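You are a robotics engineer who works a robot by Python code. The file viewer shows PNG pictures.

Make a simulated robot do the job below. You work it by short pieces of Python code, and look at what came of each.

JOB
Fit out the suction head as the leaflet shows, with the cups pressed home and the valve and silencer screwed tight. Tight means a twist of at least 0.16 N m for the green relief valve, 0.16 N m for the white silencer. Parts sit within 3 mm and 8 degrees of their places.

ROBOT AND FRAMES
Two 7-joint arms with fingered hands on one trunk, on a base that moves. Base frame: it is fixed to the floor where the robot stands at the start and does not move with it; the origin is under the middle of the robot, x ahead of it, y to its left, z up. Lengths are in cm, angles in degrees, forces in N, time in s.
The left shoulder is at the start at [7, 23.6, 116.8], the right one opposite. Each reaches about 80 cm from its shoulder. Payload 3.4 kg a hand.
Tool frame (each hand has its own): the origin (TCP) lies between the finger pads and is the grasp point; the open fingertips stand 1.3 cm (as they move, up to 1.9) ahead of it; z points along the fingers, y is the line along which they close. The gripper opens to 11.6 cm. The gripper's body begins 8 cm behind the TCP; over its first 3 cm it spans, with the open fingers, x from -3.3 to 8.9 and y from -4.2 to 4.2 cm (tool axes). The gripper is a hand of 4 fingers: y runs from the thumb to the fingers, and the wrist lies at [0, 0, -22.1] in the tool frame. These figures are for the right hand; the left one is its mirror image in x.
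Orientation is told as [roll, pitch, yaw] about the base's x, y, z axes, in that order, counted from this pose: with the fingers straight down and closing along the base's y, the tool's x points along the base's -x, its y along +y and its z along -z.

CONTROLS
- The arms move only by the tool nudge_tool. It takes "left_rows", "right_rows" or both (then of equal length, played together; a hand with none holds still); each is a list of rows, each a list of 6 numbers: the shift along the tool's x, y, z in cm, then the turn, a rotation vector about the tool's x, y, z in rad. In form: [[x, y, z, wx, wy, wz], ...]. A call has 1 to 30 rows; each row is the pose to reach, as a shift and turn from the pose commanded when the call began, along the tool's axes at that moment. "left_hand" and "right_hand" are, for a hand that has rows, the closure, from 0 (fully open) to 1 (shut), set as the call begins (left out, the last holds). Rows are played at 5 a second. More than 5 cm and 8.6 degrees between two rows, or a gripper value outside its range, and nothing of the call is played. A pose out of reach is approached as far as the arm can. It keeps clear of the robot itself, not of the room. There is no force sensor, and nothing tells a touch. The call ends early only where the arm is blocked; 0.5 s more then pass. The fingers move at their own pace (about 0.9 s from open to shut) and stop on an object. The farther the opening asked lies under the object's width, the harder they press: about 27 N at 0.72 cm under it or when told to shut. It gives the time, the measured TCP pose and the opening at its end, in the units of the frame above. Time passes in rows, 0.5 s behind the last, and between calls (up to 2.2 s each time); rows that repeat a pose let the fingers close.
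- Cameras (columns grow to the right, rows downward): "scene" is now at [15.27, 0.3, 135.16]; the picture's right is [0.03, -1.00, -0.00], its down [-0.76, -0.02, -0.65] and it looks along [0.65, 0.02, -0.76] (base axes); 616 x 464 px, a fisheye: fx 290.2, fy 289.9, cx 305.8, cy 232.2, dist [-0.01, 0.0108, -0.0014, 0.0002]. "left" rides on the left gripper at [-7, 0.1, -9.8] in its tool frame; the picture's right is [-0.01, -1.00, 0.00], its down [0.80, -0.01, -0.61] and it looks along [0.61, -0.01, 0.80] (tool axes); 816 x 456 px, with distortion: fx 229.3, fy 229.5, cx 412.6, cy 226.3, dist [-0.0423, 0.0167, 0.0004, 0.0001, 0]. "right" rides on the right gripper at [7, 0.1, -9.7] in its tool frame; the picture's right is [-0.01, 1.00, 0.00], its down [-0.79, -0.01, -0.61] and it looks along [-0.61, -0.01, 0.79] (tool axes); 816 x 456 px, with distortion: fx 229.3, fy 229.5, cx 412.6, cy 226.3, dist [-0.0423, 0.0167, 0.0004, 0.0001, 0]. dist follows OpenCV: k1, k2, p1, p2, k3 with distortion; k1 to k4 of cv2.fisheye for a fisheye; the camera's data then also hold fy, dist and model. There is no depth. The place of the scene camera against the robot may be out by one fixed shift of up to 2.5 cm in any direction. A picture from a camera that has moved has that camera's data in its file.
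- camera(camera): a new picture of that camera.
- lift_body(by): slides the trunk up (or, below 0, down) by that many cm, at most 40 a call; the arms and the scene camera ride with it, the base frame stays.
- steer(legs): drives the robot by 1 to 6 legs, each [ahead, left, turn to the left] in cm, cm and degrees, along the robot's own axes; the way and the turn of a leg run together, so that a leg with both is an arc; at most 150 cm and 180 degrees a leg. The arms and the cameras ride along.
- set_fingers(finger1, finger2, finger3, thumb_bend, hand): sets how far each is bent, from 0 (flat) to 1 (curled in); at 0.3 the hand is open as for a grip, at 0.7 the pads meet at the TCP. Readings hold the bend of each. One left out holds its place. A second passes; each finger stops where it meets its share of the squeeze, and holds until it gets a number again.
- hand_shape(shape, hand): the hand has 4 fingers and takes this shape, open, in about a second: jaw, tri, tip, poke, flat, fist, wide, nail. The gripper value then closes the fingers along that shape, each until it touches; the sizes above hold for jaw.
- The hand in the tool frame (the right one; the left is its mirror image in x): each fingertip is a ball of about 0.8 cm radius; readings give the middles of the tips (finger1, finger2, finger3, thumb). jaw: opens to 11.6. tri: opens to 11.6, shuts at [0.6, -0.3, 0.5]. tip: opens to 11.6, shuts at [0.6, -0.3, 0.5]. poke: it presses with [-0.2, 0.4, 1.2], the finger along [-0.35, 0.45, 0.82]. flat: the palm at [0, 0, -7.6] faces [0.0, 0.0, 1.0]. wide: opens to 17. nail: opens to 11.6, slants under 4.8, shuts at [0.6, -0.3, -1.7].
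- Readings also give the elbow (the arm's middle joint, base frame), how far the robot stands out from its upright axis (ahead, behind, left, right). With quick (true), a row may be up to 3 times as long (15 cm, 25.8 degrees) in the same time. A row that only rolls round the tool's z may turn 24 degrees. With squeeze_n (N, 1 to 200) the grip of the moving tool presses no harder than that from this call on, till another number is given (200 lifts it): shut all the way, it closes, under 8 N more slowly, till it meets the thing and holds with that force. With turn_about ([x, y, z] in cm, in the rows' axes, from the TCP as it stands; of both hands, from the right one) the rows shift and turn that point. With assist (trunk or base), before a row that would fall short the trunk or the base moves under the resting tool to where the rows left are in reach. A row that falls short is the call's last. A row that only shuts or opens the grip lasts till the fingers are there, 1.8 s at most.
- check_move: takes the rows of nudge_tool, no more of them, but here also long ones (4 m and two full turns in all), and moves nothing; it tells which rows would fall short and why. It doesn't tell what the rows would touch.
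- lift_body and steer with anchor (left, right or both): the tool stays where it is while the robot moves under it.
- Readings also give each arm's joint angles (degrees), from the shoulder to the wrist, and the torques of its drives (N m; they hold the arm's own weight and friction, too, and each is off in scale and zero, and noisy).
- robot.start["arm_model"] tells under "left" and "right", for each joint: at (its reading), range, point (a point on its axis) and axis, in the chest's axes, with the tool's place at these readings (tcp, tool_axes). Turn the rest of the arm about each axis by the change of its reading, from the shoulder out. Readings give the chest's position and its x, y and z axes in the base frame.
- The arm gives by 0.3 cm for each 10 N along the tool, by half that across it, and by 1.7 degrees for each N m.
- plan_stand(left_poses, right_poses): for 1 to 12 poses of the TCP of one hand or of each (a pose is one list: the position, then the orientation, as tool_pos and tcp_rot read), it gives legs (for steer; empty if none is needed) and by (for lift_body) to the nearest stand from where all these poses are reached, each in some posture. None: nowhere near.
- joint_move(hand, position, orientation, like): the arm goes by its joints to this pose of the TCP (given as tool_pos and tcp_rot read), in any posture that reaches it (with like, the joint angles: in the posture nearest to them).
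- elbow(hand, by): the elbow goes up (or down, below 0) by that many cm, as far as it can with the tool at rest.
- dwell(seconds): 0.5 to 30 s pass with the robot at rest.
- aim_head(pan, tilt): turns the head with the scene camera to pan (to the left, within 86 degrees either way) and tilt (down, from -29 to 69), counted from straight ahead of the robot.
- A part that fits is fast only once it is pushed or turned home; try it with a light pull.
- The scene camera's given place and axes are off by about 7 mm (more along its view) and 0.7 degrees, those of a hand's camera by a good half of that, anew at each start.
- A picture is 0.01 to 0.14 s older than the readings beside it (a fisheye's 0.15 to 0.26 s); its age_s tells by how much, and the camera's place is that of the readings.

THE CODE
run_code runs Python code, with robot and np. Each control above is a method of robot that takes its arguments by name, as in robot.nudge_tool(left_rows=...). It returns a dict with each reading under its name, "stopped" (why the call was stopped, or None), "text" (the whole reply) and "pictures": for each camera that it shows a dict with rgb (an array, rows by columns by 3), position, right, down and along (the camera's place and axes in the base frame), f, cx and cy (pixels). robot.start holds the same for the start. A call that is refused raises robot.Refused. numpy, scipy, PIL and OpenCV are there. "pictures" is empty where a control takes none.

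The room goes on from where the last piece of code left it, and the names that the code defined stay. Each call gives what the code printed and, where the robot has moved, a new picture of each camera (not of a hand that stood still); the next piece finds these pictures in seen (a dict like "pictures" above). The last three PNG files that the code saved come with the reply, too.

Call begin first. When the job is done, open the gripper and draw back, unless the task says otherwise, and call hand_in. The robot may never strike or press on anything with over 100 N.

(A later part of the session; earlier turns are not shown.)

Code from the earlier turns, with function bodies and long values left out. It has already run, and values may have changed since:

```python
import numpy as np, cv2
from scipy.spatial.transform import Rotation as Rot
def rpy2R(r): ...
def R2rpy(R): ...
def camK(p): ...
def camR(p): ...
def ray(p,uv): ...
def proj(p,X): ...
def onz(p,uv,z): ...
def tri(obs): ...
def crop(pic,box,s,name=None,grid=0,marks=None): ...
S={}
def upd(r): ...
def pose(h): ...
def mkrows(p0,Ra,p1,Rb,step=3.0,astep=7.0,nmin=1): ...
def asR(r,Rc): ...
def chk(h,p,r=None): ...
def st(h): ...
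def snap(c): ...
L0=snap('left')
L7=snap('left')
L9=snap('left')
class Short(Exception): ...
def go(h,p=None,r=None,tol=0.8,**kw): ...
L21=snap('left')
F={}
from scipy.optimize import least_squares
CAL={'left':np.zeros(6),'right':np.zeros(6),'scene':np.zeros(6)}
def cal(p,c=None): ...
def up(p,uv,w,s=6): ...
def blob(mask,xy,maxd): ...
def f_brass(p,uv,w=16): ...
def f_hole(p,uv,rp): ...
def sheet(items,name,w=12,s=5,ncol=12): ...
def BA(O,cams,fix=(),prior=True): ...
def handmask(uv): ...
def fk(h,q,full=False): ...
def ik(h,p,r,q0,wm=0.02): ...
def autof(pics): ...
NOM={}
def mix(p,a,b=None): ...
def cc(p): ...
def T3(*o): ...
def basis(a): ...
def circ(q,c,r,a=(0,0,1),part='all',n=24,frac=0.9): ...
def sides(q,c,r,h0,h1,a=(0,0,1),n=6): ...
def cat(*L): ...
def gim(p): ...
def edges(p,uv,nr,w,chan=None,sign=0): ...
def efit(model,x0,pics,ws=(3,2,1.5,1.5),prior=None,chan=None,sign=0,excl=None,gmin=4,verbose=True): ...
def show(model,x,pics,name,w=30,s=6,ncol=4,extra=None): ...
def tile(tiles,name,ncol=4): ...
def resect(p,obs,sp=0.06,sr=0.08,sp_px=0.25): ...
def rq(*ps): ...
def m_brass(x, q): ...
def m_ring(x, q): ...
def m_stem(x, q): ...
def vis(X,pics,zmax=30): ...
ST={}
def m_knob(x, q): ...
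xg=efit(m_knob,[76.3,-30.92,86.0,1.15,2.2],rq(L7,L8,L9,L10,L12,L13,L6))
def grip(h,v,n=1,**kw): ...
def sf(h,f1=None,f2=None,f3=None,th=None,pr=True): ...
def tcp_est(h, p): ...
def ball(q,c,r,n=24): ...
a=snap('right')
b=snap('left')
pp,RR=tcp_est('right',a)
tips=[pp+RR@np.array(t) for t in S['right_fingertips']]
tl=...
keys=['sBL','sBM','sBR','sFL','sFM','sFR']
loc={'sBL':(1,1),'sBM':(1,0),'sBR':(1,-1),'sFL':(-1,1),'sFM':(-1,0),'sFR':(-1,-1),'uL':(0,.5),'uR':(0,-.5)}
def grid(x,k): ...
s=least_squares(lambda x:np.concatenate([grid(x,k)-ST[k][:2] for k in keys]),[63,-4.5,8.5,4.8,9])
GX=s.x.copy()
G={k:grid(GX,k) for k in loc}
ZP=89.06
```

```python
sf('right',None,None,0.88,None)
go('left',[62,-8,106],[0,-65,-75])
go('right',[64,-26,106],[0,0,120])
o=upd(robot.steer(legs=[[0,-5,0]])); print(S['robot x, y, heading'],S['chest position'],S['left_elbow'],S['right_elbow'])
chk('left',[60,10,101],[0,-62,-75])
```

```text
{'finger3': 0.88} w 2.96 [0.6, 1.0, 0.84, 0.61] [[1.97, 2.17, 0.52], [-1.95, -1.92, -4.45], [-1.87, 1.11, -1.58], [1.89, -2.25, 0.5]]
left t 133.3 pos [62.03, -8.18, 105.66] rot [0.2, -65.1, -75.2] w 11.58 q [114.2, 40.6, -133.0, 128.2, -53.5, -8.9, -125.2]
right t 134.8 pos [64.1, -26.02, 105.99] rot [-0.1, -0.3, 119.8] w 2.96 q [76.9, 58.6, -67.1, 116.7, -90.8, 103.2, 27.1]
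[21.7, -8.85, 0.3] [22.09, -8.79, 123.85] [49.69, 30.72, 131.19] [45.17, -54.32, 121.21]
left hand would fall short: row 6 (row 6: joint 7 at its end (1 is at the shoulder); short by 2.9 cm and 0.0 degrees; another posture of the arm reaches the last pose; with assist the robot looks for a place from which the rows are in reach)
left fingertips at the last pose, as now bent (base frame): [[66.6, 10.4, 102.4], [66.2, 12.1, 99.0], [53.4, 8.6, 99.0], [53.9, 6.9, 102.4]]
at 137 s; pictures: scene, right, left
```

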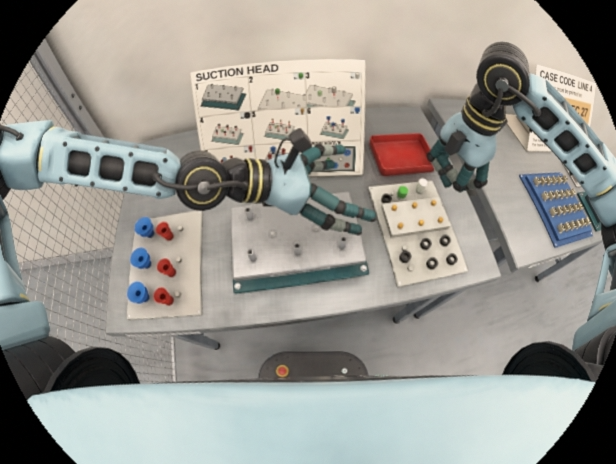

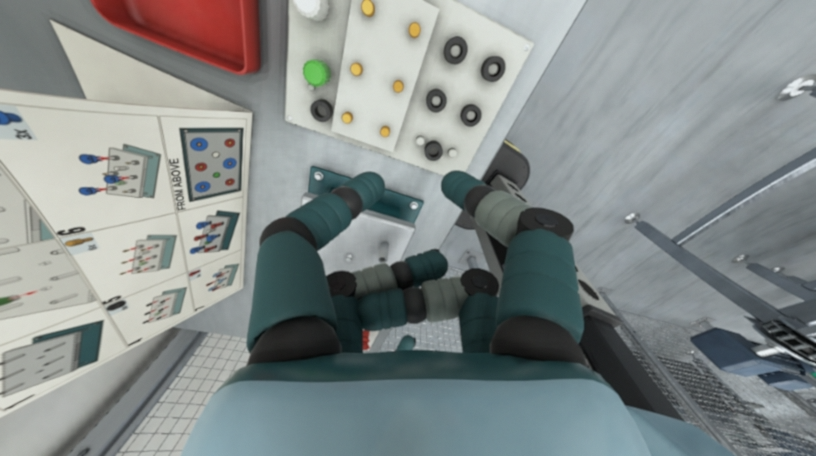

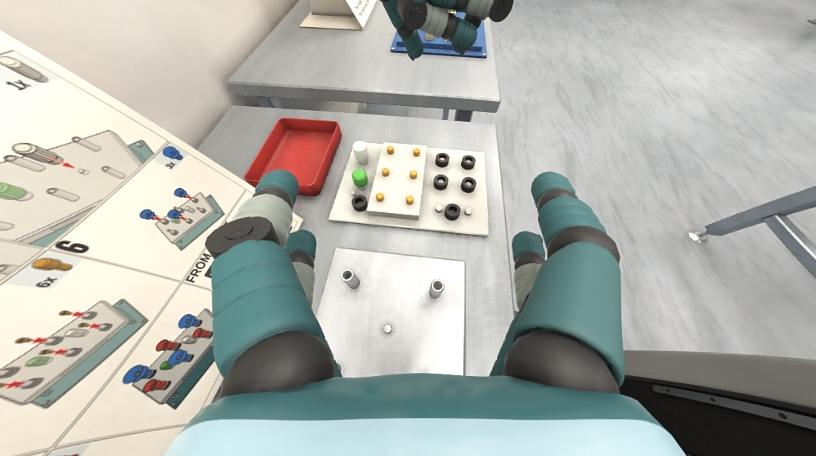

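```python
lib6=r'''
PIN={'right':np.array([1.9,0,0.5]),'left':np.array([-1.9,0,0.5])}
def gop(h,P,r,**kw):
    R=asR(r,pose(h)[1]); return go(h,np.array(P,float)-R@PIN[h],R,**kw)
def rel(h,d,rv=(0,0,0),step=1.0,astep=5,hold=0,about=None,**kw):
    # base-frame shift d and base-frame turn rv (deg) about the pinch point, from the commanded pose
    p0,Ra=pose(h); d=np.array(d,float); rv=np.radians(rv); c=PIN[h] if about is None else np.array(about,float)
    n=max(1,int(np.ceil(np.linalg.norm(d)/step)),int(np.ceil(np.degrees(np.linalg.norm(rv))/astep)))
    rows=[]
    for i in range(1,n+1):
        w=Ra.T@rv*i/n; t=Ra.T@d*i/n+c-Rot.from_rotvec(w).apply(c); rows.append(list(map(float,np.r_[t,w])))
    rows+=[rows[-1]]*hold
    return upd(robot.nudge_tool(**{h+'_rows':rows},**kw))
def pinchpt(h,p):
    pp,RR=tcp_est(h,p); return pp+RR@PIN[h],RR
def fitxy(model,x0,pics,idx=(0,1),**kw):
    x0=np.array(x0,float); idx=list(idx)
    def full(y):
        x=x0.copy(); x[idx]=y; return x
    y=efit(lambda y,q:model(full(y),q),x0[idx],pics,**kw); return full(y)
'''
open('lib6.py','w').write(lib6); exec(lib6)
go('left',[66,-15,100],[0,-65,-70])
sf('right',0.575,None,None,0.575)
gop('right',[76.28,-30.87,97],[0,0,170])
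gop('right',[76.28,-30.87,89.5],[0,0,170],hold=2)
a=snap('right');b=snap('left')
P_,R_=pinchpt('right',a); print('pinch',P_,R2rpy(R_))
x=fitxy(m_knob,xg,[cc(a)]); x2=fitxy(m_knob,xg,[cc(b)])
tile(show(m_knob,x,[cc(a)],None,w=50,s=5)+show(m_knob,x2,[cc(b)],None,w=50,s=5),'a.png')
```

```text
left t 138.5 pos [65.92, -15.16, 99.85] rot [-0.3, -65.2, -69.8] w 11.58 q [104.5, 30.8, -133.8, 116.6, -52.6, -16.7, -125.9]
{'finger1': 0.575, 'thumb_bend': 0.575} w 3.89 [0.57, 1.0, 0.84, 0.57] [[1.91, 2.7, 0.4], [-1.95, -1.92, -4.45], [-1.87, 1.11, -1.58], [1.91, -2.72, 0.48]]
right t 142.1 pos [74.19, -30.42, 97.46] rot [0.2, 0.0, 170.2] w 3.89 q [73.8, 43.5, -74.8, 88.9, -101.9, 93.6, -36.5]
right t 143.2 pos [74.72, -30.62, 90.23] rot [0.1, -0.1, 169.9] w 3.89 q [67.7, 41.2, -77.9, 83.3, -106.3, 85.2, -38.9]
pinch [ 76.44 -30.97  89.73] [  0.11   0.04 169.96]
fit [ 76.38 -30.77] n 36 of 36 med 0.14
fit [ 76.3  -30.96] n 36 of 36 med 0.12
at 143 s; pictures: scene, right, left, a.png
```

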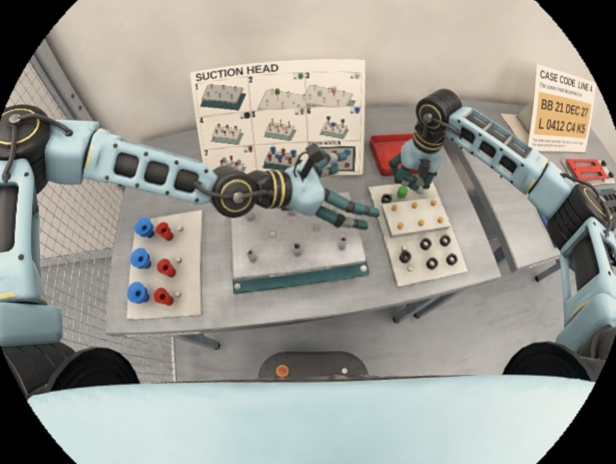

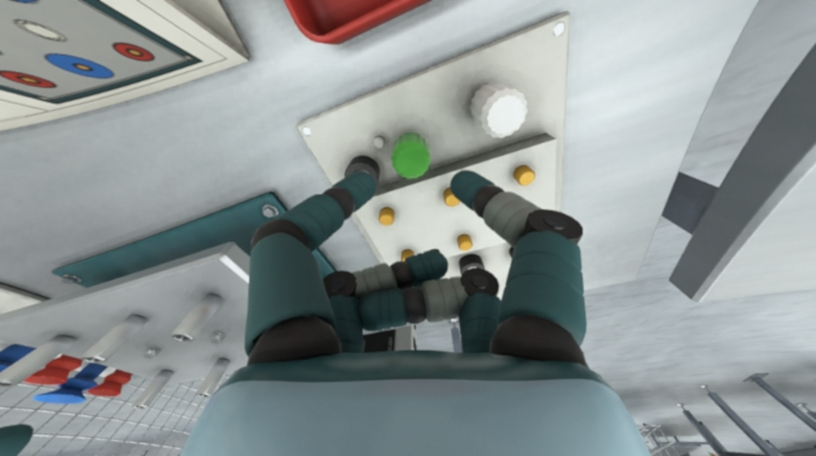

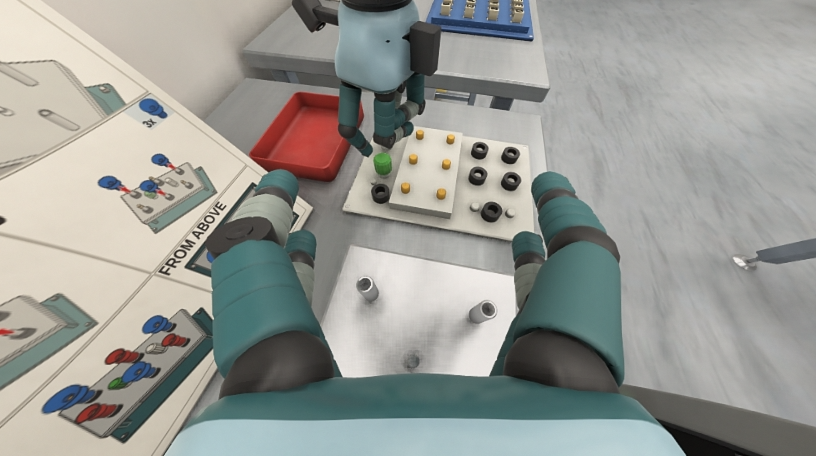

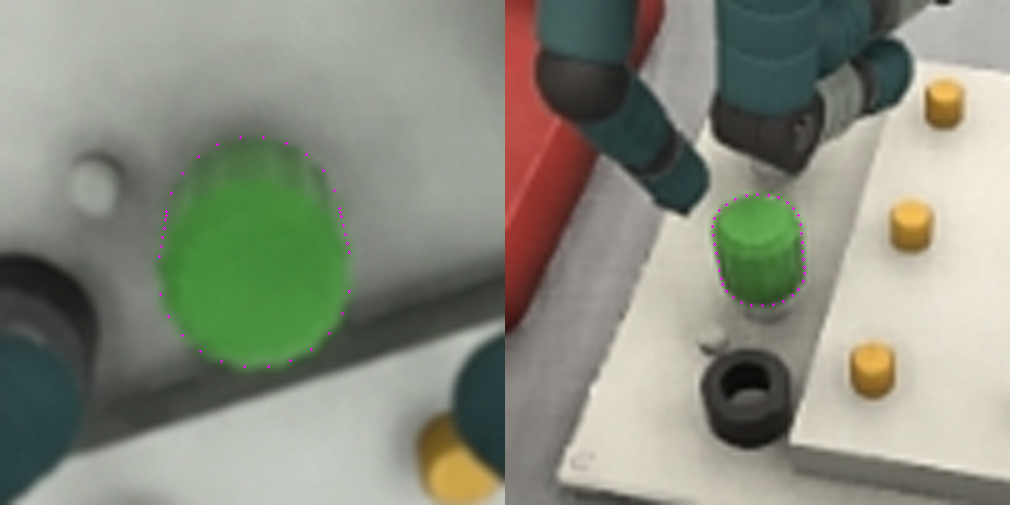

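```python
def center(h,model,x0,zp,pr=True,**kw):
    a=snap(h); P_,R_=pinchpt(h,a); x=fitxy(model,x0,[cc(a)],verbose=False,**kw)
    d=np.r_[x[:2],zp]-P_
    if pr: print('pinch',P_,R2rpy(R_),'obj',x[:2],'err',d,'tool',R_.T@d)
    return d,a,x
d,a,x=center('right',m_knob,xg,87)
rel('right',d,hold=1); d,a,x=center('right',m_knob,xg,85.25)
rel('right',d,step=0.6,hold=1); d,a,x=center('right',m_knob,xg,85.25)
b=snap('left')
tile(show(m_knob,x,[cc(a)],None,w=60,s=5)+show(m_knob,xg,[cc(b)],None,w=40,s=7),'a.png')
```

```text
pinch [ 76.44 -30.97  89.73] [  0.11   0.04 169.96] obj [ 76.38 -30.78] err [-0.06  0.2  -2.73] tool [-0.09 -0.19  2.73]
pinch [ 76.28 -30.7   86.97] [ -0.36  -0.17 169.59] obj [ 76.34 -30.7 ] err [ 0.06 -0.   -1.72] tool [0.07 0.   1.72]
pinch [ 76.26 -30.65  85.21] [ -0.42  -0.12 169.58] obj [ 76.36 -30.74] err [ 0.1  -0.09  0.04] tool [ 0.12  0.06 -0.04]
at 145 s; pictures: scene, right, a.png
```

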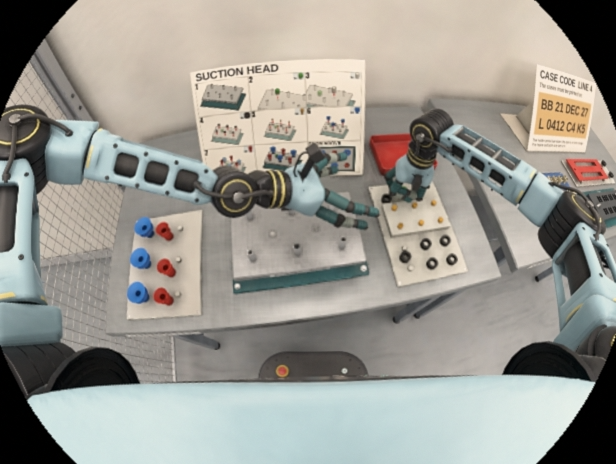

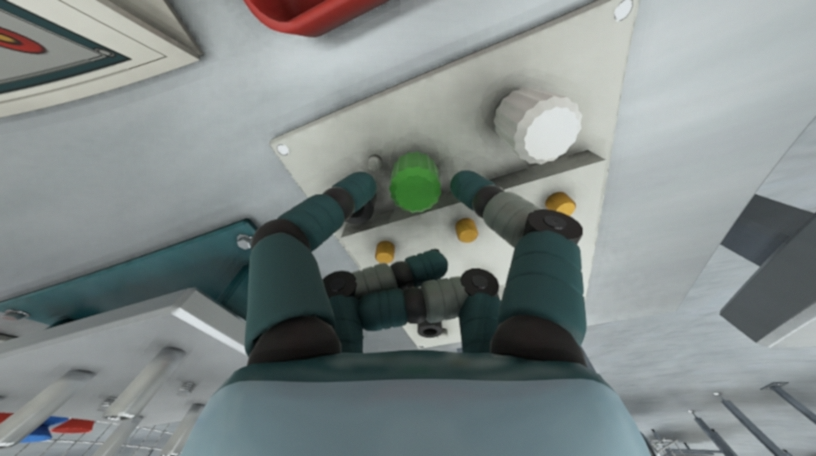

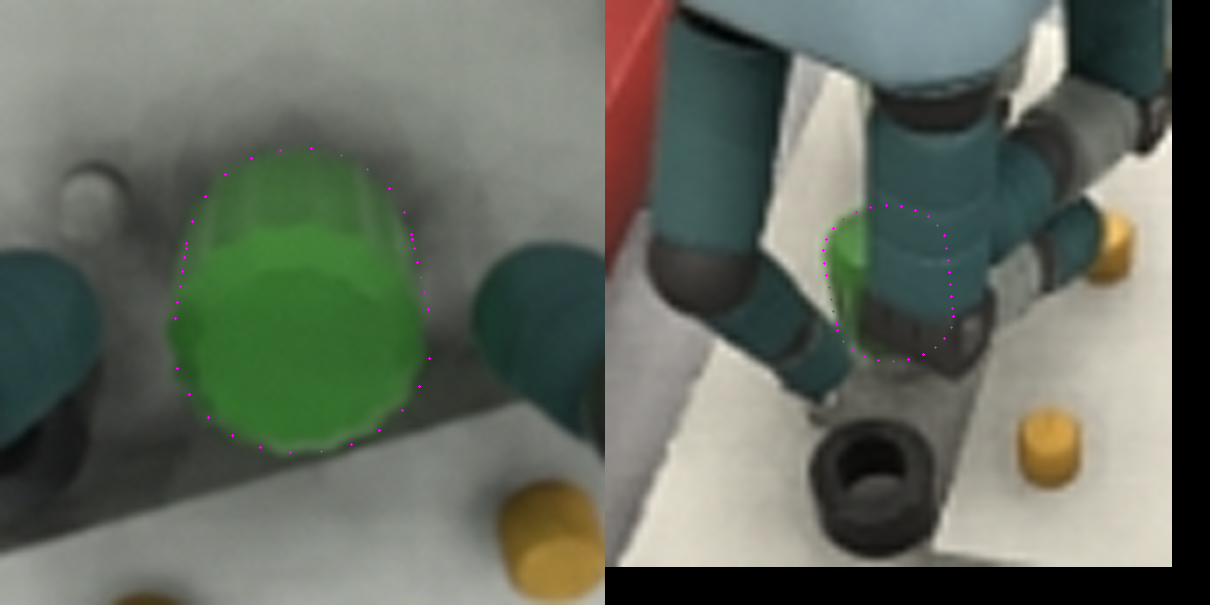

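```python
rel('right',[0.08,-0.05,0],hold=1); d,a,x=center('right',m_knob,xg,85.25)
sf('right',0.6,None,None,0.6); sf('right',0.62,None,None,0.62); a1=snap('right'); sf('right',0.68,None,None,0.68)
d,a,x=center('right',m_knob,xg,85.25)
tile(show(m_knob,x,[cc(a1),cc(a)],None,w=60,s=5),'a.png')
```

```text
pinch [ 76.4  -30.77  85.4 ] [ -0.45  -0.17 169.56] obj [ 76.3  -30.77] err [-0.1  -0.   -0.15] tool [-0.1   0.02  0.15]
{'finger1': 0.6, 'thumb_bend': 0.6} w 2.98 [0.6, 1.0, 0.84, 0.6] [[1.9, 2.25, 0.6], [-1.95, -1.92, -4.45], [-1.87, 1.11, -1.58], [1.91, -2.21, 0.53]]
{'finger1': 0.62, 'thumb_bend': 0.62} w 2.43 [0.62, 1.0, 0.84, 0.61] [[1.89, 2.04, 0.48], [-1.95, -1.92, -4.45], [-1.87, 1.11, -1.58], [1.96, -1.98, 0.41]]
{'finger1': 0.68, 'thumb_bend': 0.68} w 2.17 [0.6, 1.0, 0.84, 0.69] [[1.93, 2.13, 0.74], [-1.95, -1.92, -4.45], [-1.87, 1.11, -1.58], [1.88, -1.51, 0.88]]
pinch [ 76.35 -30.72  85.55] [ -0.46   0.18 169.6 ] obj [ 76.23 -30.92] err [-0.13 -0.2  -0.3 ] tool [-0.09  0.22  0.29]
at 149 s; pictures: scene, right, a.png
```

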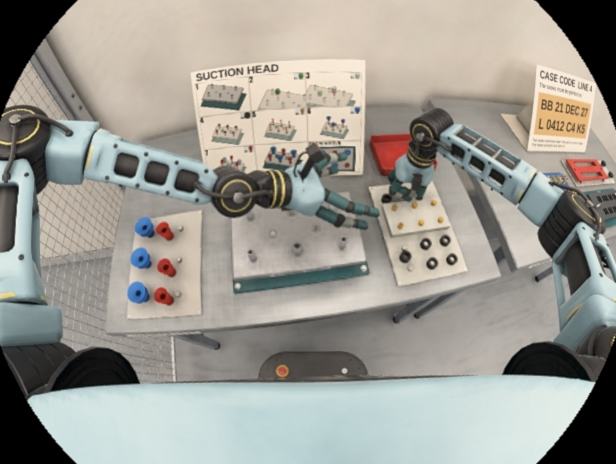

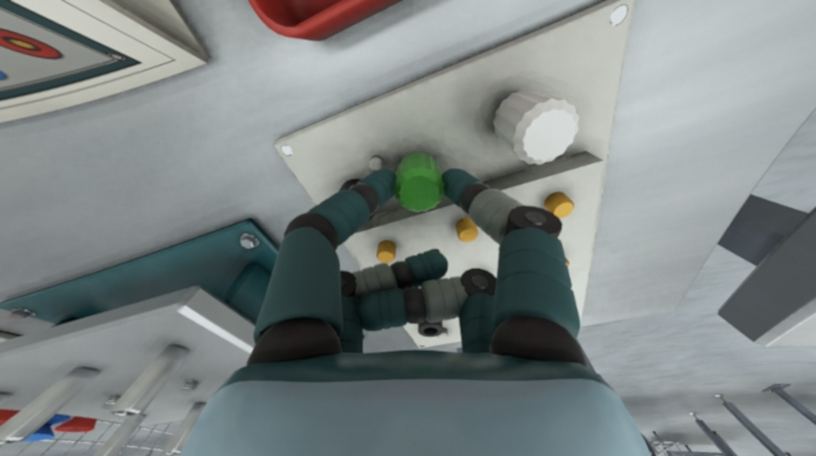

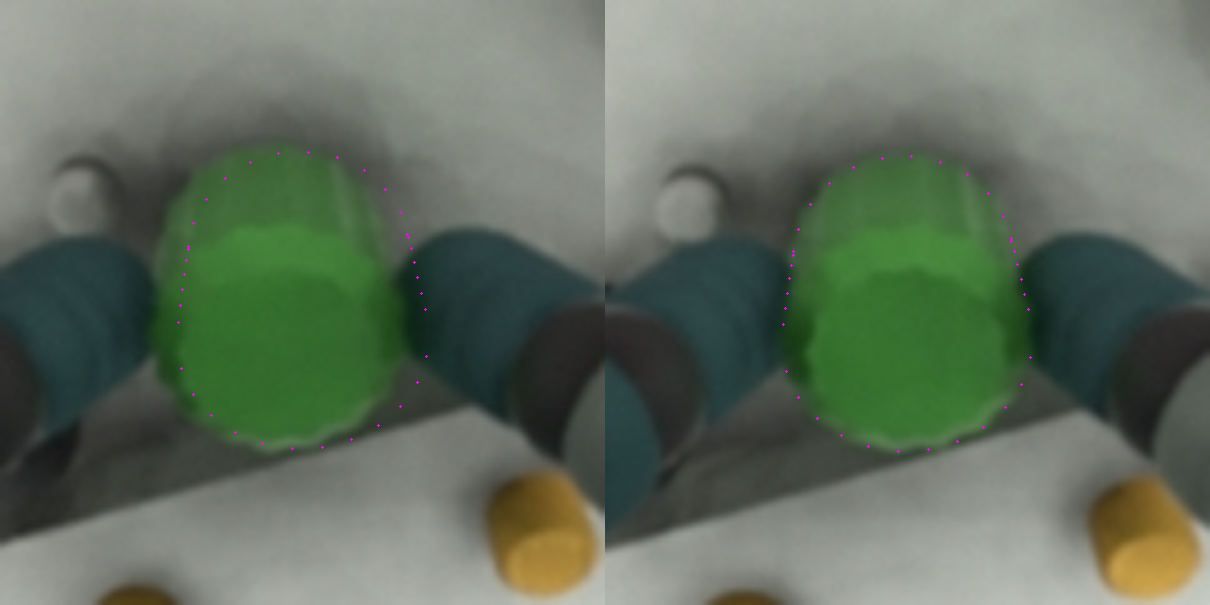

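```python
rel('right',[0,0,3],step=0.6); rel('right',[0,0,9],step=2); print(S['right_fingertips'],S['right_bend'])
go('left',[62,-5,100],[0,-70,-72])
gop('right',[68,-22,101],[0,0,120],hold=1)
a=snap('right');b=snap('left'); print(S['right_fingertips'])
P_,R_=pinchpt('right',a)
tile([crop(a,(355,120,475,240),5),crop(b,np.r_[proj(cc(b),P_)-[60,50],proj(cc(b),P_)+[60,70]],5)],'a.png')
```

```text
[[1.93, 2.13, 0.74], [-1.95, -1.92, -4.45], [-1.87, 1.11, -1.58], [1.88, -1.51, 0.88]] [0.6, 1.0, 0.84, 0.69]
left t 154.3 pos [62.12, -5.33, 100.26] rot [-0.2, -69.7, -71.9] w 11.58 q [103.5, 58.6, -138.2, 127.0, -113.3, -13.0, -85.5]
right t 156.9 pos [66.98, -20.1, 101.5] rot [0.1, 0.0, 120.1] w 2.21 q [75.2, 36.1, -72.8, 104.7, -99.8, 100.9, 35.9]
[[1.93, 2.13, 0.74], [-1.95, -1.92, -4.45], [-1.87, 1.11, -1.58], [1.88, -1.51, 0.88]]
at 157 s; pictures: scene, right, left, a.png
```

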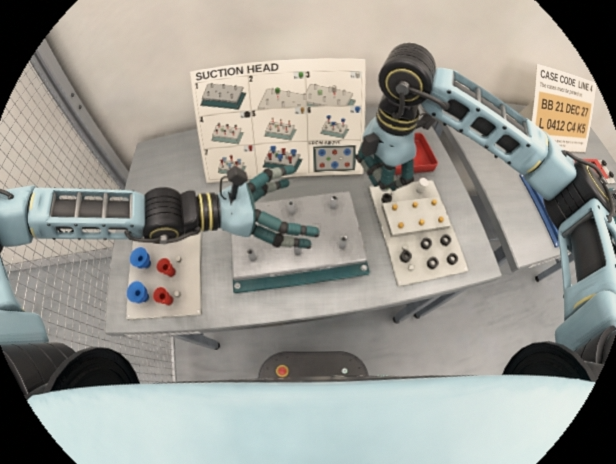

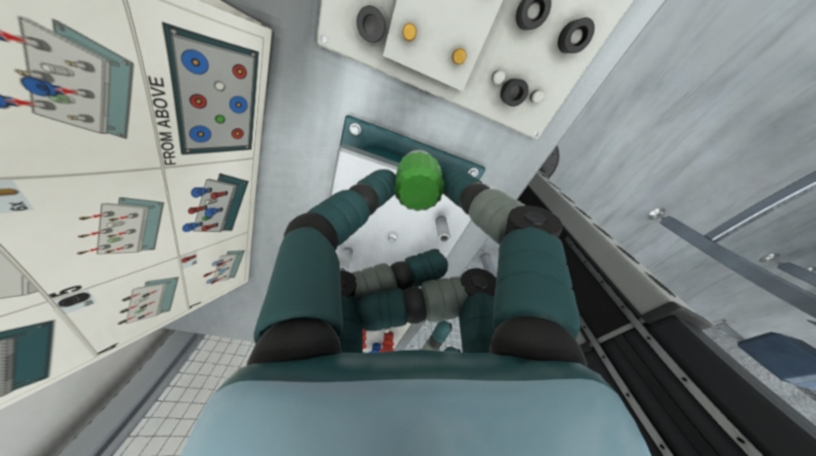

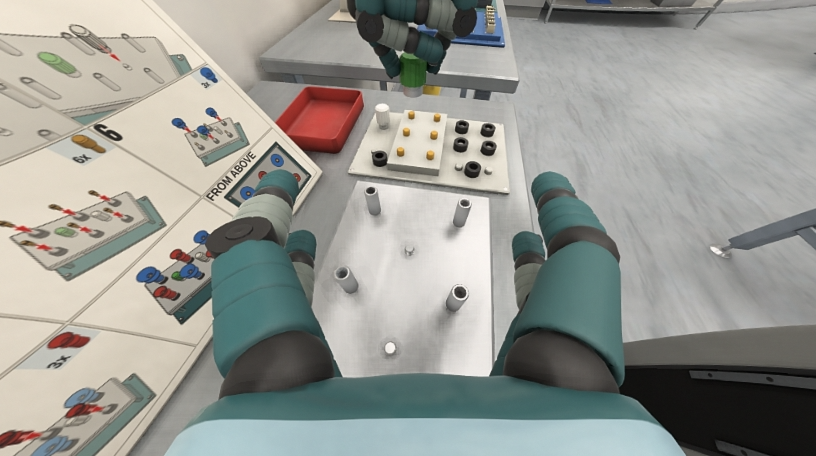

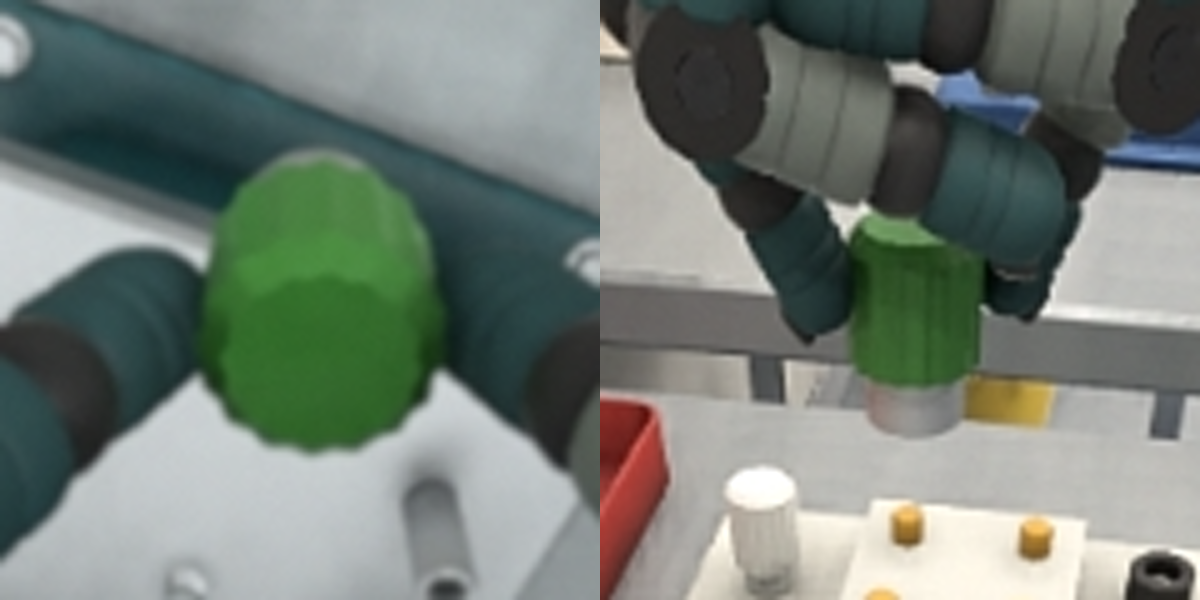

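```python
lib7=r'''
class Part:
    # outer profile [(r,h)...] bottom to top; bore radius; which corner circles count as edges
    def __init__(s,prof,bore=0,skip=(),inner=True):
        s.prof=np.array(prof,float); s.bore=bore; s.skip=skip; s.inner=inner; s.H=s.prof[-1,1]
    def inside(s,X,eps=0.03):
        r=np.hypot(X[...,0],X[...,1]); h=X[...,2]
        hh=s.prof[:,1]+np.arange(len(s.prof))*1e-6
        R=np.minimum(np.interp(h-eps,hh,s.prof[:,0]),np.interp(h+eps,hh,s.prof[:,0]))
        return (h>s.prof[0,1]+eps)&(h<s.H-eps)&(r<R-eps)&(r>(s.bore+eps if s.bore else -1))
    def pts(s,c,dens=3.5):
        # c: camera in the part's frame
        P=[];T=[]
        cs=[(r,h) for i,(r,h) in enumerate(s.prof) if i not in s.skip]
        if s.bore and s.inner: cs.append((s.bore,s.H))
        for r,h in cs:
            n=max(12,int(2*np.pi*r*dens)); t=np.linspace(0,2*np.pi,n,endpoint=False)
            P.append(np.c_[r*np.cos(t),r*np.sin(t),np.full(n,h)]); T.append(np.c_[-np.sin(t),np.cos(t),np.zeros(n)])
        d=np.hypot(c[0],c[1]); t0=np.arctan2(c[1],c[0])
        for (r0,h0),(r1,h1) in zip(s.prof[:-1],s.prof[1:]):
            if h1-h0<0.25: continue
            k=(r1-r0)/(h1-h0); cs_=(r0+k*(c[2]-h0))/d
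            if abs(cs_)>=0.97: continue
            n=max(2,int((h1-h0)*dens)); f=(np.arange(n)+.5)/n
            for sg in(1,-1):
                t=t0+sg*np.arccos(cs_); r=r0+f*(r1-r0)
                P.append(np.c_[r*np.cos(t),r*np.sin(t),h0+f*(h1-h0)]); T.append(np.tile([k*np.cos(t),k*np.sin(t),1],(n,1)))
        return np.vstack(P),np.vstack(T)
def axR(a):
    e1,e2,a=basis(a); return np.c_[e1,e2,a]
def capsules(h,Sx,pp,RR):
    C=[]
    for i,t in enumerate(Sx[h+'_fingertips']):
        t=np.array(t); sg=1 if i<2 else -1; b=np.array([2.5,-9.0]); e=np.array([sg*t[1],t[2]]); d=np.linalg.norm(e-b); L1,L2=5.4,5.75
        a=(L1*L1-L2*L2+d*d)/(2*d); hh=np.sqrt(max(L1*L1-a*a,0)); u=(e-b)/d; m=b+a*u+hh*np.array([u[1],-u[0]])
        M=np.array([t[0],sg*m[0],m[1]]); B=np.array([t[0],sg*b[0],b[1]]); Dd=t+(M-t)*0.3
        C+=[(t,Dd,0.92),(Dd,M,1.15),(M,B,1.55)]
    C+=[(np.array([0,-1.5,-11.3]),np.array([0,1.5,-11.3]),3.9),(np.array([0,0,-13.]),np.array([0,0,-26.]),4.6)]
    return [(pp+RR@a,pp+RR@b,r) for a,b,r in C]
def cam_caps(h,pp,RR):
    s=1 if h=='right' else -1
    return [(pp+RR@np.array([s*7.5,0,-11]),pp+RR@np.array([s*4,0,-15]),2.3)]
def occl(cam,P,caps):
    o=np.zeros(len(P),bool); D=cam-P; L=np.linalg.norm(D,axis=1); D=D/L[:,None]
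    for a,b,r in caps:
        for f in np.linspace(0,1,max(2,int(np.linalg.norm(b-a)/0.4))):
            c=a+f*(b-a); t=np.clip(((c-P)*D).sum(1),0,L); o|=np.linalg.norm(P+t[:,None]*D-c,axis=1)<r
    return o
TS=np.r_[np.arange(0.06,1,0.06),np.arange(1,16,0.15)]
def hidden(cam,P,objs):
    D=cam-P; D/=np.linalg.norm(D,axis=1)[:,None]; X=P[:,None,:]+TS[None,:,None]*D[:,None,:]; o=np.zeros(len(P),bool)
    for part,c,R in objs:
        ctr=c+R[:,2]*part.H/2; t=((ctr-P)*D).sum(1); near=np.linalg.norm(P+t[:,None]*D-ctr,axis=1)<part.H/2+part.prof[:,0].max()+.2
        if near.any(): o[near]|=part.inside((X[near]-c)@R).any(1)
    return o
PT={}
PT['stem']=Part([(0.7,0),(0.7,3.4)],bore=0.46,skip=(1,))
PT['ring']=Part([(1.29,0),(1.29,1.4)],bore=0.73)
PT['head']=Part([(0.65,0),(0.65,0.9)])
PT['valve']=Part([(1.0,0),(1.0,1.1),(1.27,1.1),(1.27,2.9),(0.97,3.3)],skip=(1,))
PT['sil']=Part([(1.0,0),(1.0,1.0),(1.27,1.0),(1.27,3.8),(0.97,4.2)],skip=(1,))
W={}
def tool_of(h,q):
    c=CAL[h]; Rc=NOM[h][1]@Rot.from_rotvec(np.radians(c[3:])).as_matrix(); tc=NOM[h][0]+NOM[h][1]@c[:3]
    R=camR(q)@Rc.T; return q['position']-R@tc,R
def held_world(x,pp,RR):
    # x: bottom centre in the tool frame, then the lean of the axis (deg) toward tool x and y
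    a=np.array([np.tan(np.radians(x[3])),np.tan(np.radians(x[4])),-1.]); a/=np.linalg.norm(a)
    e1=np.cross([0,1.,0],a);e1/=np.linalg.norm(e1); Rt=np.c_[e1,np.cross(a,e1),a]
    return pp+RR@x[:3],RR@Rt
def joint(shots,h=None,part=None,x0=None,prior=(.3,.3,.3,6,6),free=(),ws=(3,2,1.3,1.0),use=None,name=None,zmax=32,verbose=True,fprior=(.3,.3,.3,4,4),sw=45,ss=5,focus=None):
    # shots: list of {hand:picture}; free: names in W whose 5-dof pose is fitted too
    ims=[(si,c,cc(p)) for si,sh in enumerate(shots) for c,p in sh.items()]
    nh=5 if part is not None else 0; nf=5*len(free)
    z=np.zeros(nh+nf+6*len(ims)); x0=np.array(x0,float) if nh else None
    pr=np.r_[prior if nh else [],np.tile(fprior,len(free)),np.tile([.06,.06,.06,.08,.08,.08],len(ims))]
    def state(z):
        Q=[cal(q,z[nh+nf+6*i:nh+nf+6*i+6]) for i,(_,_,q) in enumerate(ims)]
        O={k:(PT[v[0]],np.array(v[1],float),np.eye(3) if len(v)<3 else axR(v[2])) for k,v in W.items()}
        for j,k in enumerate(free):
            d=z[nh+5*j:nh+5*j+5]; pt,c,R=O[k]; O[k]=(pt,c+d[:3],Rot.from_rotvec(np.radians([-d[4],d[3],0])).as_matrix()@R)
        Hd={}
        if nh:
            for (si,c,_),q in zip(ims,Q):
                if c==h: Hd[si]=(PT[part],)+held_world(x0+z[:5],*tool_of(h,q))
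        return Q,O,Hd
    for w in ws:
        Q,O,Hd=state(z); D=[]
        for i,((si,c,_),q) in enumerate(zip(ims,Q)):
            caps=[]
            for hh in('left','right'):
                j=[j for j,(s2,c2,_) in enumerate(ims) if s2==si and c2==hh]
                pp,RR=tool_of(hh,Q[j[0]]) if j else (np.array(q['S'][hh+'_tool_pos']),rpy2R(q['S'][hh+'_tcp_rot']))
                cp=capsules(hh,q['S'],pp,RR)
                caps+=cp[:-1] if hh==c else cp+cam_caps(hh,pp,RR)
            OO=dict(O); 
            if nh: OO['#']=Hd[si]
            for k,(pt,cw,R) in OO.items():
                if k!='#' and k not in free and use is not None and not use(k): continue
                cq=(cw-q['position'])@camR(q)
                if cq[2]<3 or cq[2]>zmax or abs(cq[0]/cq[2])>1.4 or abs(cq[1]/cq[2])>1.1: continue
                Pl,Tl=pt.pts((q['position']-cw)@R,dens=min(5,60/cq[2])); P=cw+Pl@R.T; T=Tl@R.T
                ok=~occl(q['position'],P,caps)
                if ok.sum()<2: continue
                ok[ok]=~hidden(q['position'],P[ok],OO.values())
                if ok.sum()<2: continue
                P,T,Pl=P[ok],T[ok],Pl[ok]; uv=proj(q,P); t=proj(q,P+T*.01)-uv; t/=np.linalg.norm(t,axis=1)[:,None]+1e-12; nr=np.c_[-t[:,1],t[:,0]]
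                s,g=edges(q,uv,nr,w if (k=='#' or k in free) else min(w,2)); wt=np.clip(g/15,0,1)*(g>3.5)*(uv[:,1]<350)
                D.append((i,si,k,Pl,uv+s[:,None]*nr,nr,wt))
        def res(z):
            Q,O,Hd=state(z); r=[]
            for i in range(len(ims)):
                Di=[d for d in D if d[0]==i]
                if not Di: continue
                P=[]
                for _,si,k,Pl,e,nr,wt in Di:
                    pt,cw,R=Hd[si] if k=='#' else O[k]; P.append(cw+Pl@R.T)
                uv=proj(Q[i],np.vstack(P)); rr=((uv-np.vstack([d[4] for d in Di]))*np.vstack([d[5] for d in Di])).sum(1)/0.45
                r.append(np.sign(rr)*np.sqrt(np.log1p(rr**2))*np.concatenate([d[6] for d in Di])*0.8)
            return np.concatenate(r+[z/pr])
        so=least_squares(lambda y:res(y*pr),z/pr,method='lm',max_nfev=12*len(z)); z=so.x*pr
    Q,O,Hd=state(z); sd=np.sqrt(np.diag(np.linalg.inv(so.jac.T@so.jac)))*pr
    out=dict(Q=Q,O=O,z=z,sd=sd)
    if nh:
        out['x']=x0+z[:5]; pt,cw,R=Hd[len(shots)-1]; out['c']=cw; out['a']=R[:,2]
        out['tool']=[tool_of(h,q) for (si,c,_),q in zip(ims,Q) if c==h][-1]
        if verbose: print('held',out['x'],'sd',sd[:5],'n',[int(sum((d[6]>0).sum() for d in D if d[0]==i and d[2]=='#')) for i in range(len(ims))],'world',cw,'lean',np.degrees(R[:2,2]))
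    for j,k in enumerate(free):
        if verbose: print(k,O[k][1],'lean',np.degrees(O[k][2][:2,2]),'sd',sd[nh+5*j:nh+5*j+5])
    if name:
        tl=[]
        for i,((si,c,_),q) in enumerate(zip(ims,Q)):
            if si!=len(shots)-1 and len(ims)>4: continue
            ctr=focus if focus is not None else (Hd[si][1]+Hd[si][2][:,2]*Hd[si][0].H*.3 if nh else O[free[0]][1]+[0,0,O[free[0]][0].H/2])
            im,Tt,Ti=up(q,np.clip(proj(q,ctr),0,[815,455]),sw,ss); im=np.clip(im,0,255).astype(np.uint8).copy()
            for _,si2,k,Pl,e,nr,wt in [d for d in D if d[0]==i]:
                pt,cw,R=Hd[si2] if k=='#' else O[k]
                for u,v in np.atleast_2d(proj(q,cw+Pl@R.T)):
                    a,b=Ti(u,v); cv2.circle(im,(int(round(a)),int(round(b))),1,(255,0,255) if k=='#' or k in free else (0,255,255),-1)
            tl.append(im)
        out['tiles']=tl
        if name!='-': tile(tl,name,4 if sw*ss<200 else 3)
    return out
def shot(): return {'right':snap('right'),'left':snap('left')}
'''
open('lib7.py','w').write(lib7); exec(lib7)
for k in keys: W[k]=('stem',[*G[k],ZP])
for k in ['bBL','bBM','bBR','bFL','bFM','bFR']: W[k]=('head',[*F[k][:2],84.48])
import time; t0=time.time()
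J=joint([{'right':a,'left':b}],'right','valve',[1.85,0.25,3.1,0,0],name='a.png'); print(time.time()-t0, J['z'][5:])
```

```text
held [ 1.88  0.28  3.16 -2.26 -1.37] sd [0.01 0.01 0.02 0.38 0.34] n [73, 30] world [ 67.6  -21.92  98.23] lean [0.02 2.68]
2.0963921546936035 [-0.03 -0.06  0.02  0.06 -0.03 -0.09 -0.01 -0.05 -0.02  0.03  0.02 -0.01]
at 157 s; pictures: a.png
```

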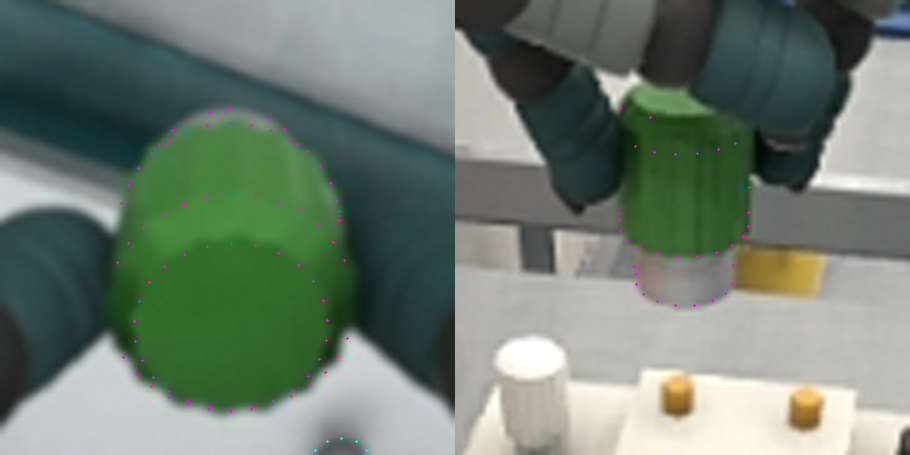

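```python
print(S['left_elbow'])
for p,r in [([62,14,101],[0,-60,-80]),([60,14,101],[0,-55,-65]),([64,14,101],[0,-65,-90]),([62,13,100],[0,-50,-80])]:
    q,e=ik('left',np.array(p),r,np.array(S['left_joint angles'])); print(q,e,fk('left',q,True)[2][3]); chk('left',p,r)
```

```text
[44.56, 37.12, 125.28]
[ 104.12   66.03 -147.     96.29 -164.    -50.42  -43.87] 9.328675390534947 [ 41.47  39.16 124.53]
left hand would fall short: row 2, 3, 4, 5 (row 2: joint 3, 5 at its end (1 is at the shoulder); short by 2.0 cm and 1.0 degrees; another posture of the arm reaches the last pose; with assist the robot looks for a place from which the rows are in reach)
left fingertips at the last pose, as now bent (base frame): [[68.6, 14.0, 102.3], [68.3, 15.9, 99.0], [55.3, 13.5, 98.9], [55.6, 11.7, 102.2]]
[  88.83  101.89 -109.98  129.22  -50.7    37.02 -159.04] 0.003059479669749194 [ 25.7   42.08 122.88]
left hand would fall short: row 2, 3, 4, 5 (row 2: joint 3, 5 at its end (1 is at the shoulder); short by 2.1 cm and 2.0 degrees; another posture of the arm reaches the last pose; with assist the robot looks for a place from which the rows are in reach)
left fingertips at the last pose, as now bent (base frame): [[66.5, 15.6, 102.1], [65.6, 17.6, 99.0], [53.6, 12.0, 98.9], [54.5, 10.0, 102.1]]
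[ 102.58   56.61 -147.     81.58 -164.    -68.93  -41.68] 6.676708829978475 [ 45.22  36.79 125.02]
left hand would fall short: row 2, 3, 4, 5 (row 2: joint 3, 5 at its end (1 is at the shoulder); short by 1.6 cm and 1.0 degrees; another posture of the arm reaches the last pose; with assist the robot looks for a place from which the rows are in reach)
left fingertips at the last pose, as now bent (base frame): [[70.4, 13.0, 102.4], [70.5, 14.6, 98.9], [57.3, 14.5, 98.9], [57.2, 12.9, 102.3]]
[  53.55   87.68  -70.73  117.11  -49.71   50.16 -164.17] 0.003147227576364472 [ 32.35  42.   122.3 ]
left hand would fall short: row 2, 3, 4, 5 (row 2: joint 3, 5 at its end (1 is at the shoulder); short by 2.4 cm and 3.0 degrees; another posture of the arm reaches the last pose; with assist the robot looks for a place from which the rows are in reach)
left fingertips at the last pose, as now bent (base frame): [[68.6, 12.8, 101.0], [68.2, 15.2, 98.1], [55.2, 12.9, 98.0], [55.6, 10.5, 100.9]]
at 157 s; pictures: scene
```

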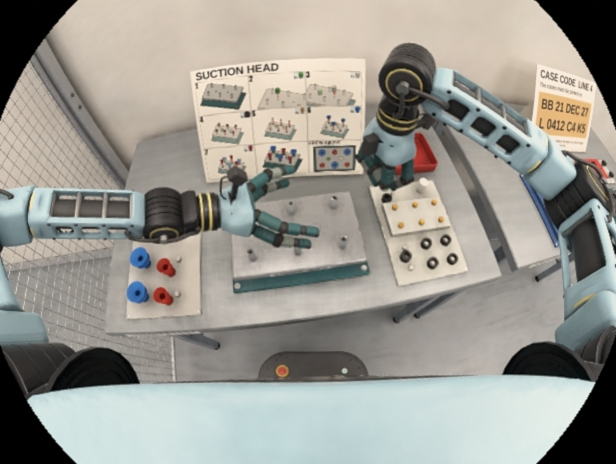

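```python
go('left',[63,-8,104],[0,-55,-65])
go('left',[62,2,104],[0,-20,-50]); print(S['left_elbow'])
go('left',[62,14,103],[0,0,20]); print(S['left_elbow'])
go('left',[62,14,98],[0,25,90]); print(S['left_elbow'])
```

```text
left t 158.1 pos [63.0, -7.84, 103.94] rot [0.1, -55.3, -65.0] w 11.58 q [80.5, 59.8, -96.0, 134.1, -121.2, 29.7, -68.6]
left t 159.9 pos [61.85, 1.96, 104.0] rot [0.0, -20.0, -49.8] w 11.58 q [97.7, 57.0, -95.2, 131.8, -94.8, 70.0, -63.9]
[46.06, 36.23, 125.66]
left t 162.5 pos [62.01, 13.9, 102.89] rot [0.0, 0.1, 20.0] w 11.58 q [100.7, 63.6, -98.3, 122.0, -85.5, 88.6, -12.3]
[43.12, 38.24, 125.73]
left t 165.2 pos [61.94, 14.21, 98.0] rot [-0.1, 25.0, 89.7] w 11.58 q [88.4, 77.7, -97.7, 118.5, -74.5, 66.5, 35.2]
[37.14, 40.89, 122.46]
at 165 s; pictures: scene, left
```

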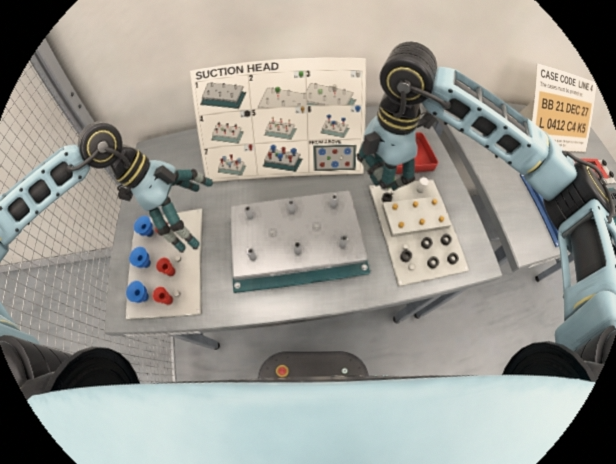

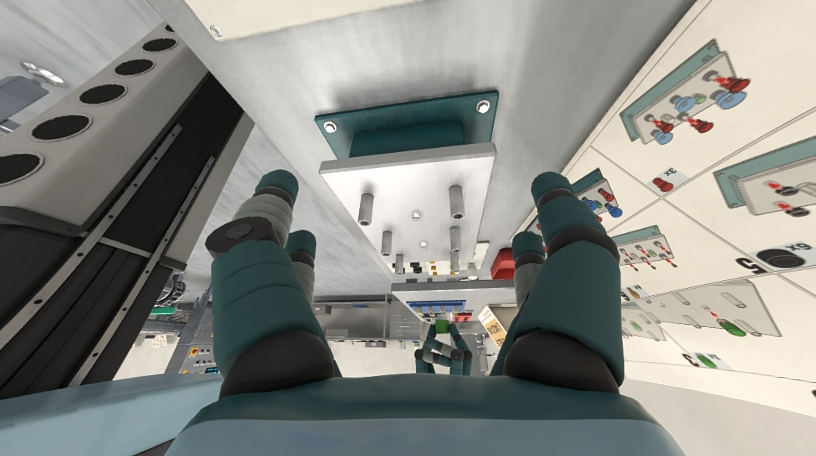

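```python
def goh(h,x,target,r,**kw):
    # put the held part's bottom centre at target
    R=asR(r,pose(h)[1]); return go(h,np.array(target,float)-R@np.array(x[:3]),R,**kw)
X=J['x']; U=G['uL']; SH=[]
goh('right',X,[*U,97],[0,0,150])
goh('right',X,[*U,93],[0,0,190],hold=1); SH.append(shot())
goh('right',X,[*U,92],[0,0,245],hold=1); SH.append(shot())
goh('right',X,[*U,91],[0,0,300],hold=1); SH.append(shot())
J=joint(SH,'right','valve',X,name='a.png'); print(S['right_fingertips'])
```

```text
right t 167.4 pos [60.87, 0.97, 100.19] rot [0.2, 0.1, 150.0] w 2.2 q [78.2, -1.4, -80.3, 86.2, -102.7, 99.2, 25.7]
right t 169.9 pos [60.46, -0.14, 96.07] rot [-0.4, 0.0, -170.0] w 2.2 q [76.8, 2.2, -86.0, 89.5, -103.3, 92.8, -13.3]
right t 172.2 pos [61.25, -1.54, 95.27] rot [0.5, 0.0, -114.8] w 2.2 q [79.6, 4.6, -89.9, 90.3, -100.8, 89.4, -69.2]
right t 174.4 pos [63.09, -1.78, 93.99] rot [-0.3, 0.1, -60.2] w 2.2 q [80.2, 4.3, -92.0, 85.9, -99.5, 86.7, -127.5]
held [ 1.88  0.25  3.12 -1.61 -1.05] sd [0.01 0.01 0.01 0.24 0.19] n [78, 33, 77, 45, 72, 45] world [62.28 -0.12 90.99] lean [ 0.12 -1.82]
[[1.93, 2.13, 0.74], [-1.95, -1.92, -4.45], [-1.87, 1.11, -1.58], [1.88, -1.51, 0.88]]
at 174 s; pictures: scene, right, a.png
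```

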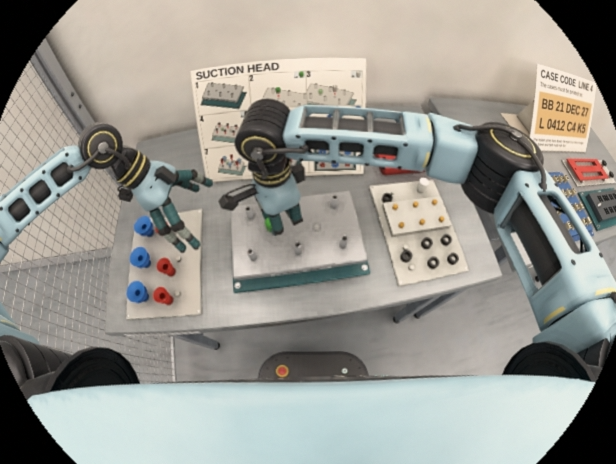

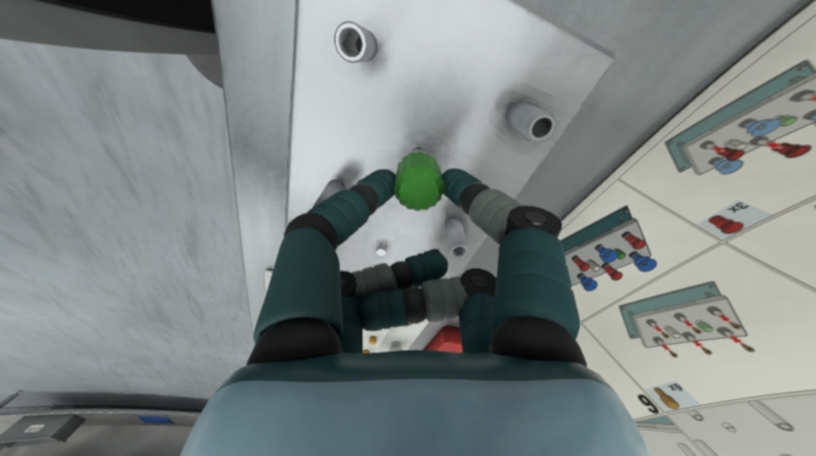

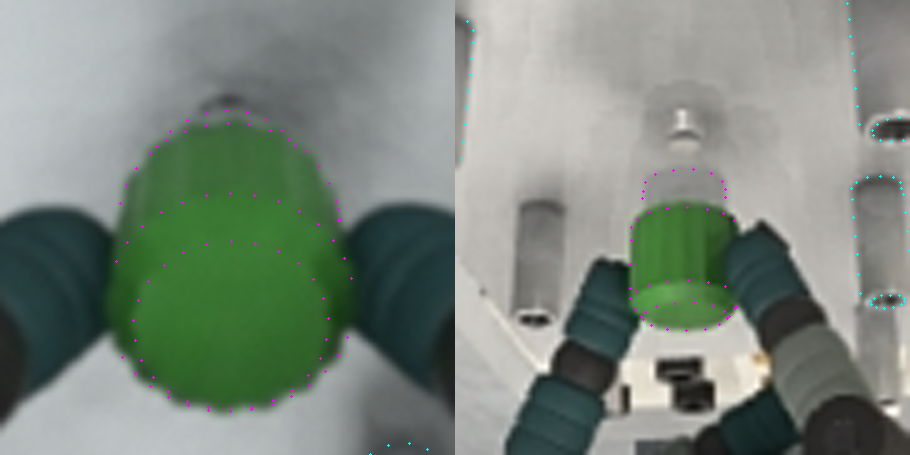

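```python
def align(h,J,target,lean=1.0,step=0.5,gain=1.0,hold=1):
    d=(np.array(target,float)-J['c'])*gain; rv=np.degrees(np.cross(J['a'],[0,0,1.]))*lean
    return rel(h,d,rv,about=J['x'][:3],step=step,hold=hold)
def meas(h,part,X,prior=(.08,.08,.08,1,1),name='a.png',**kw):
    return joint([shot()],h,part,X,prior=prior,name=name,ws=(2,1.3,1.0),**kw)
X=J['x']
align('right',J,[*U,90.2]); J=meas('right','valve',X,prior=(.03,.03,.03,.3,.3)); print('err',J['c'][:2]-U)
align('right',J,[*U,90.05],lean=0); J=meas('right','valve',X,prior=(.03,.03,.03,.3,.3)); print('err',J['c'][:2]-U, S['right_joint torques'])
```

```text
held [ 1.88  0.26  3.12 -1.62 -1.07] sd [0.01 0.01 0.02 0.24 0.21] n [73, 43] world [62.25 -0.13 90.29] lean [ 0.17 -0.12]
err [-0.04 -0.1 ]
held [ 1.87  0.26  3.14 -1.63 -1.06] sd [0.01 0.01 0.02 0.24 0.21] n [74, 41] world [62.2  -0.05 90.08] lean [ 0.2  -0.16]
err [-0.09 -0.02] [11.16, -1.84, 5.95, 0.63, -0.02, -0.13, -0.03]
at 176 s; pictures: scene, right, a.png
```

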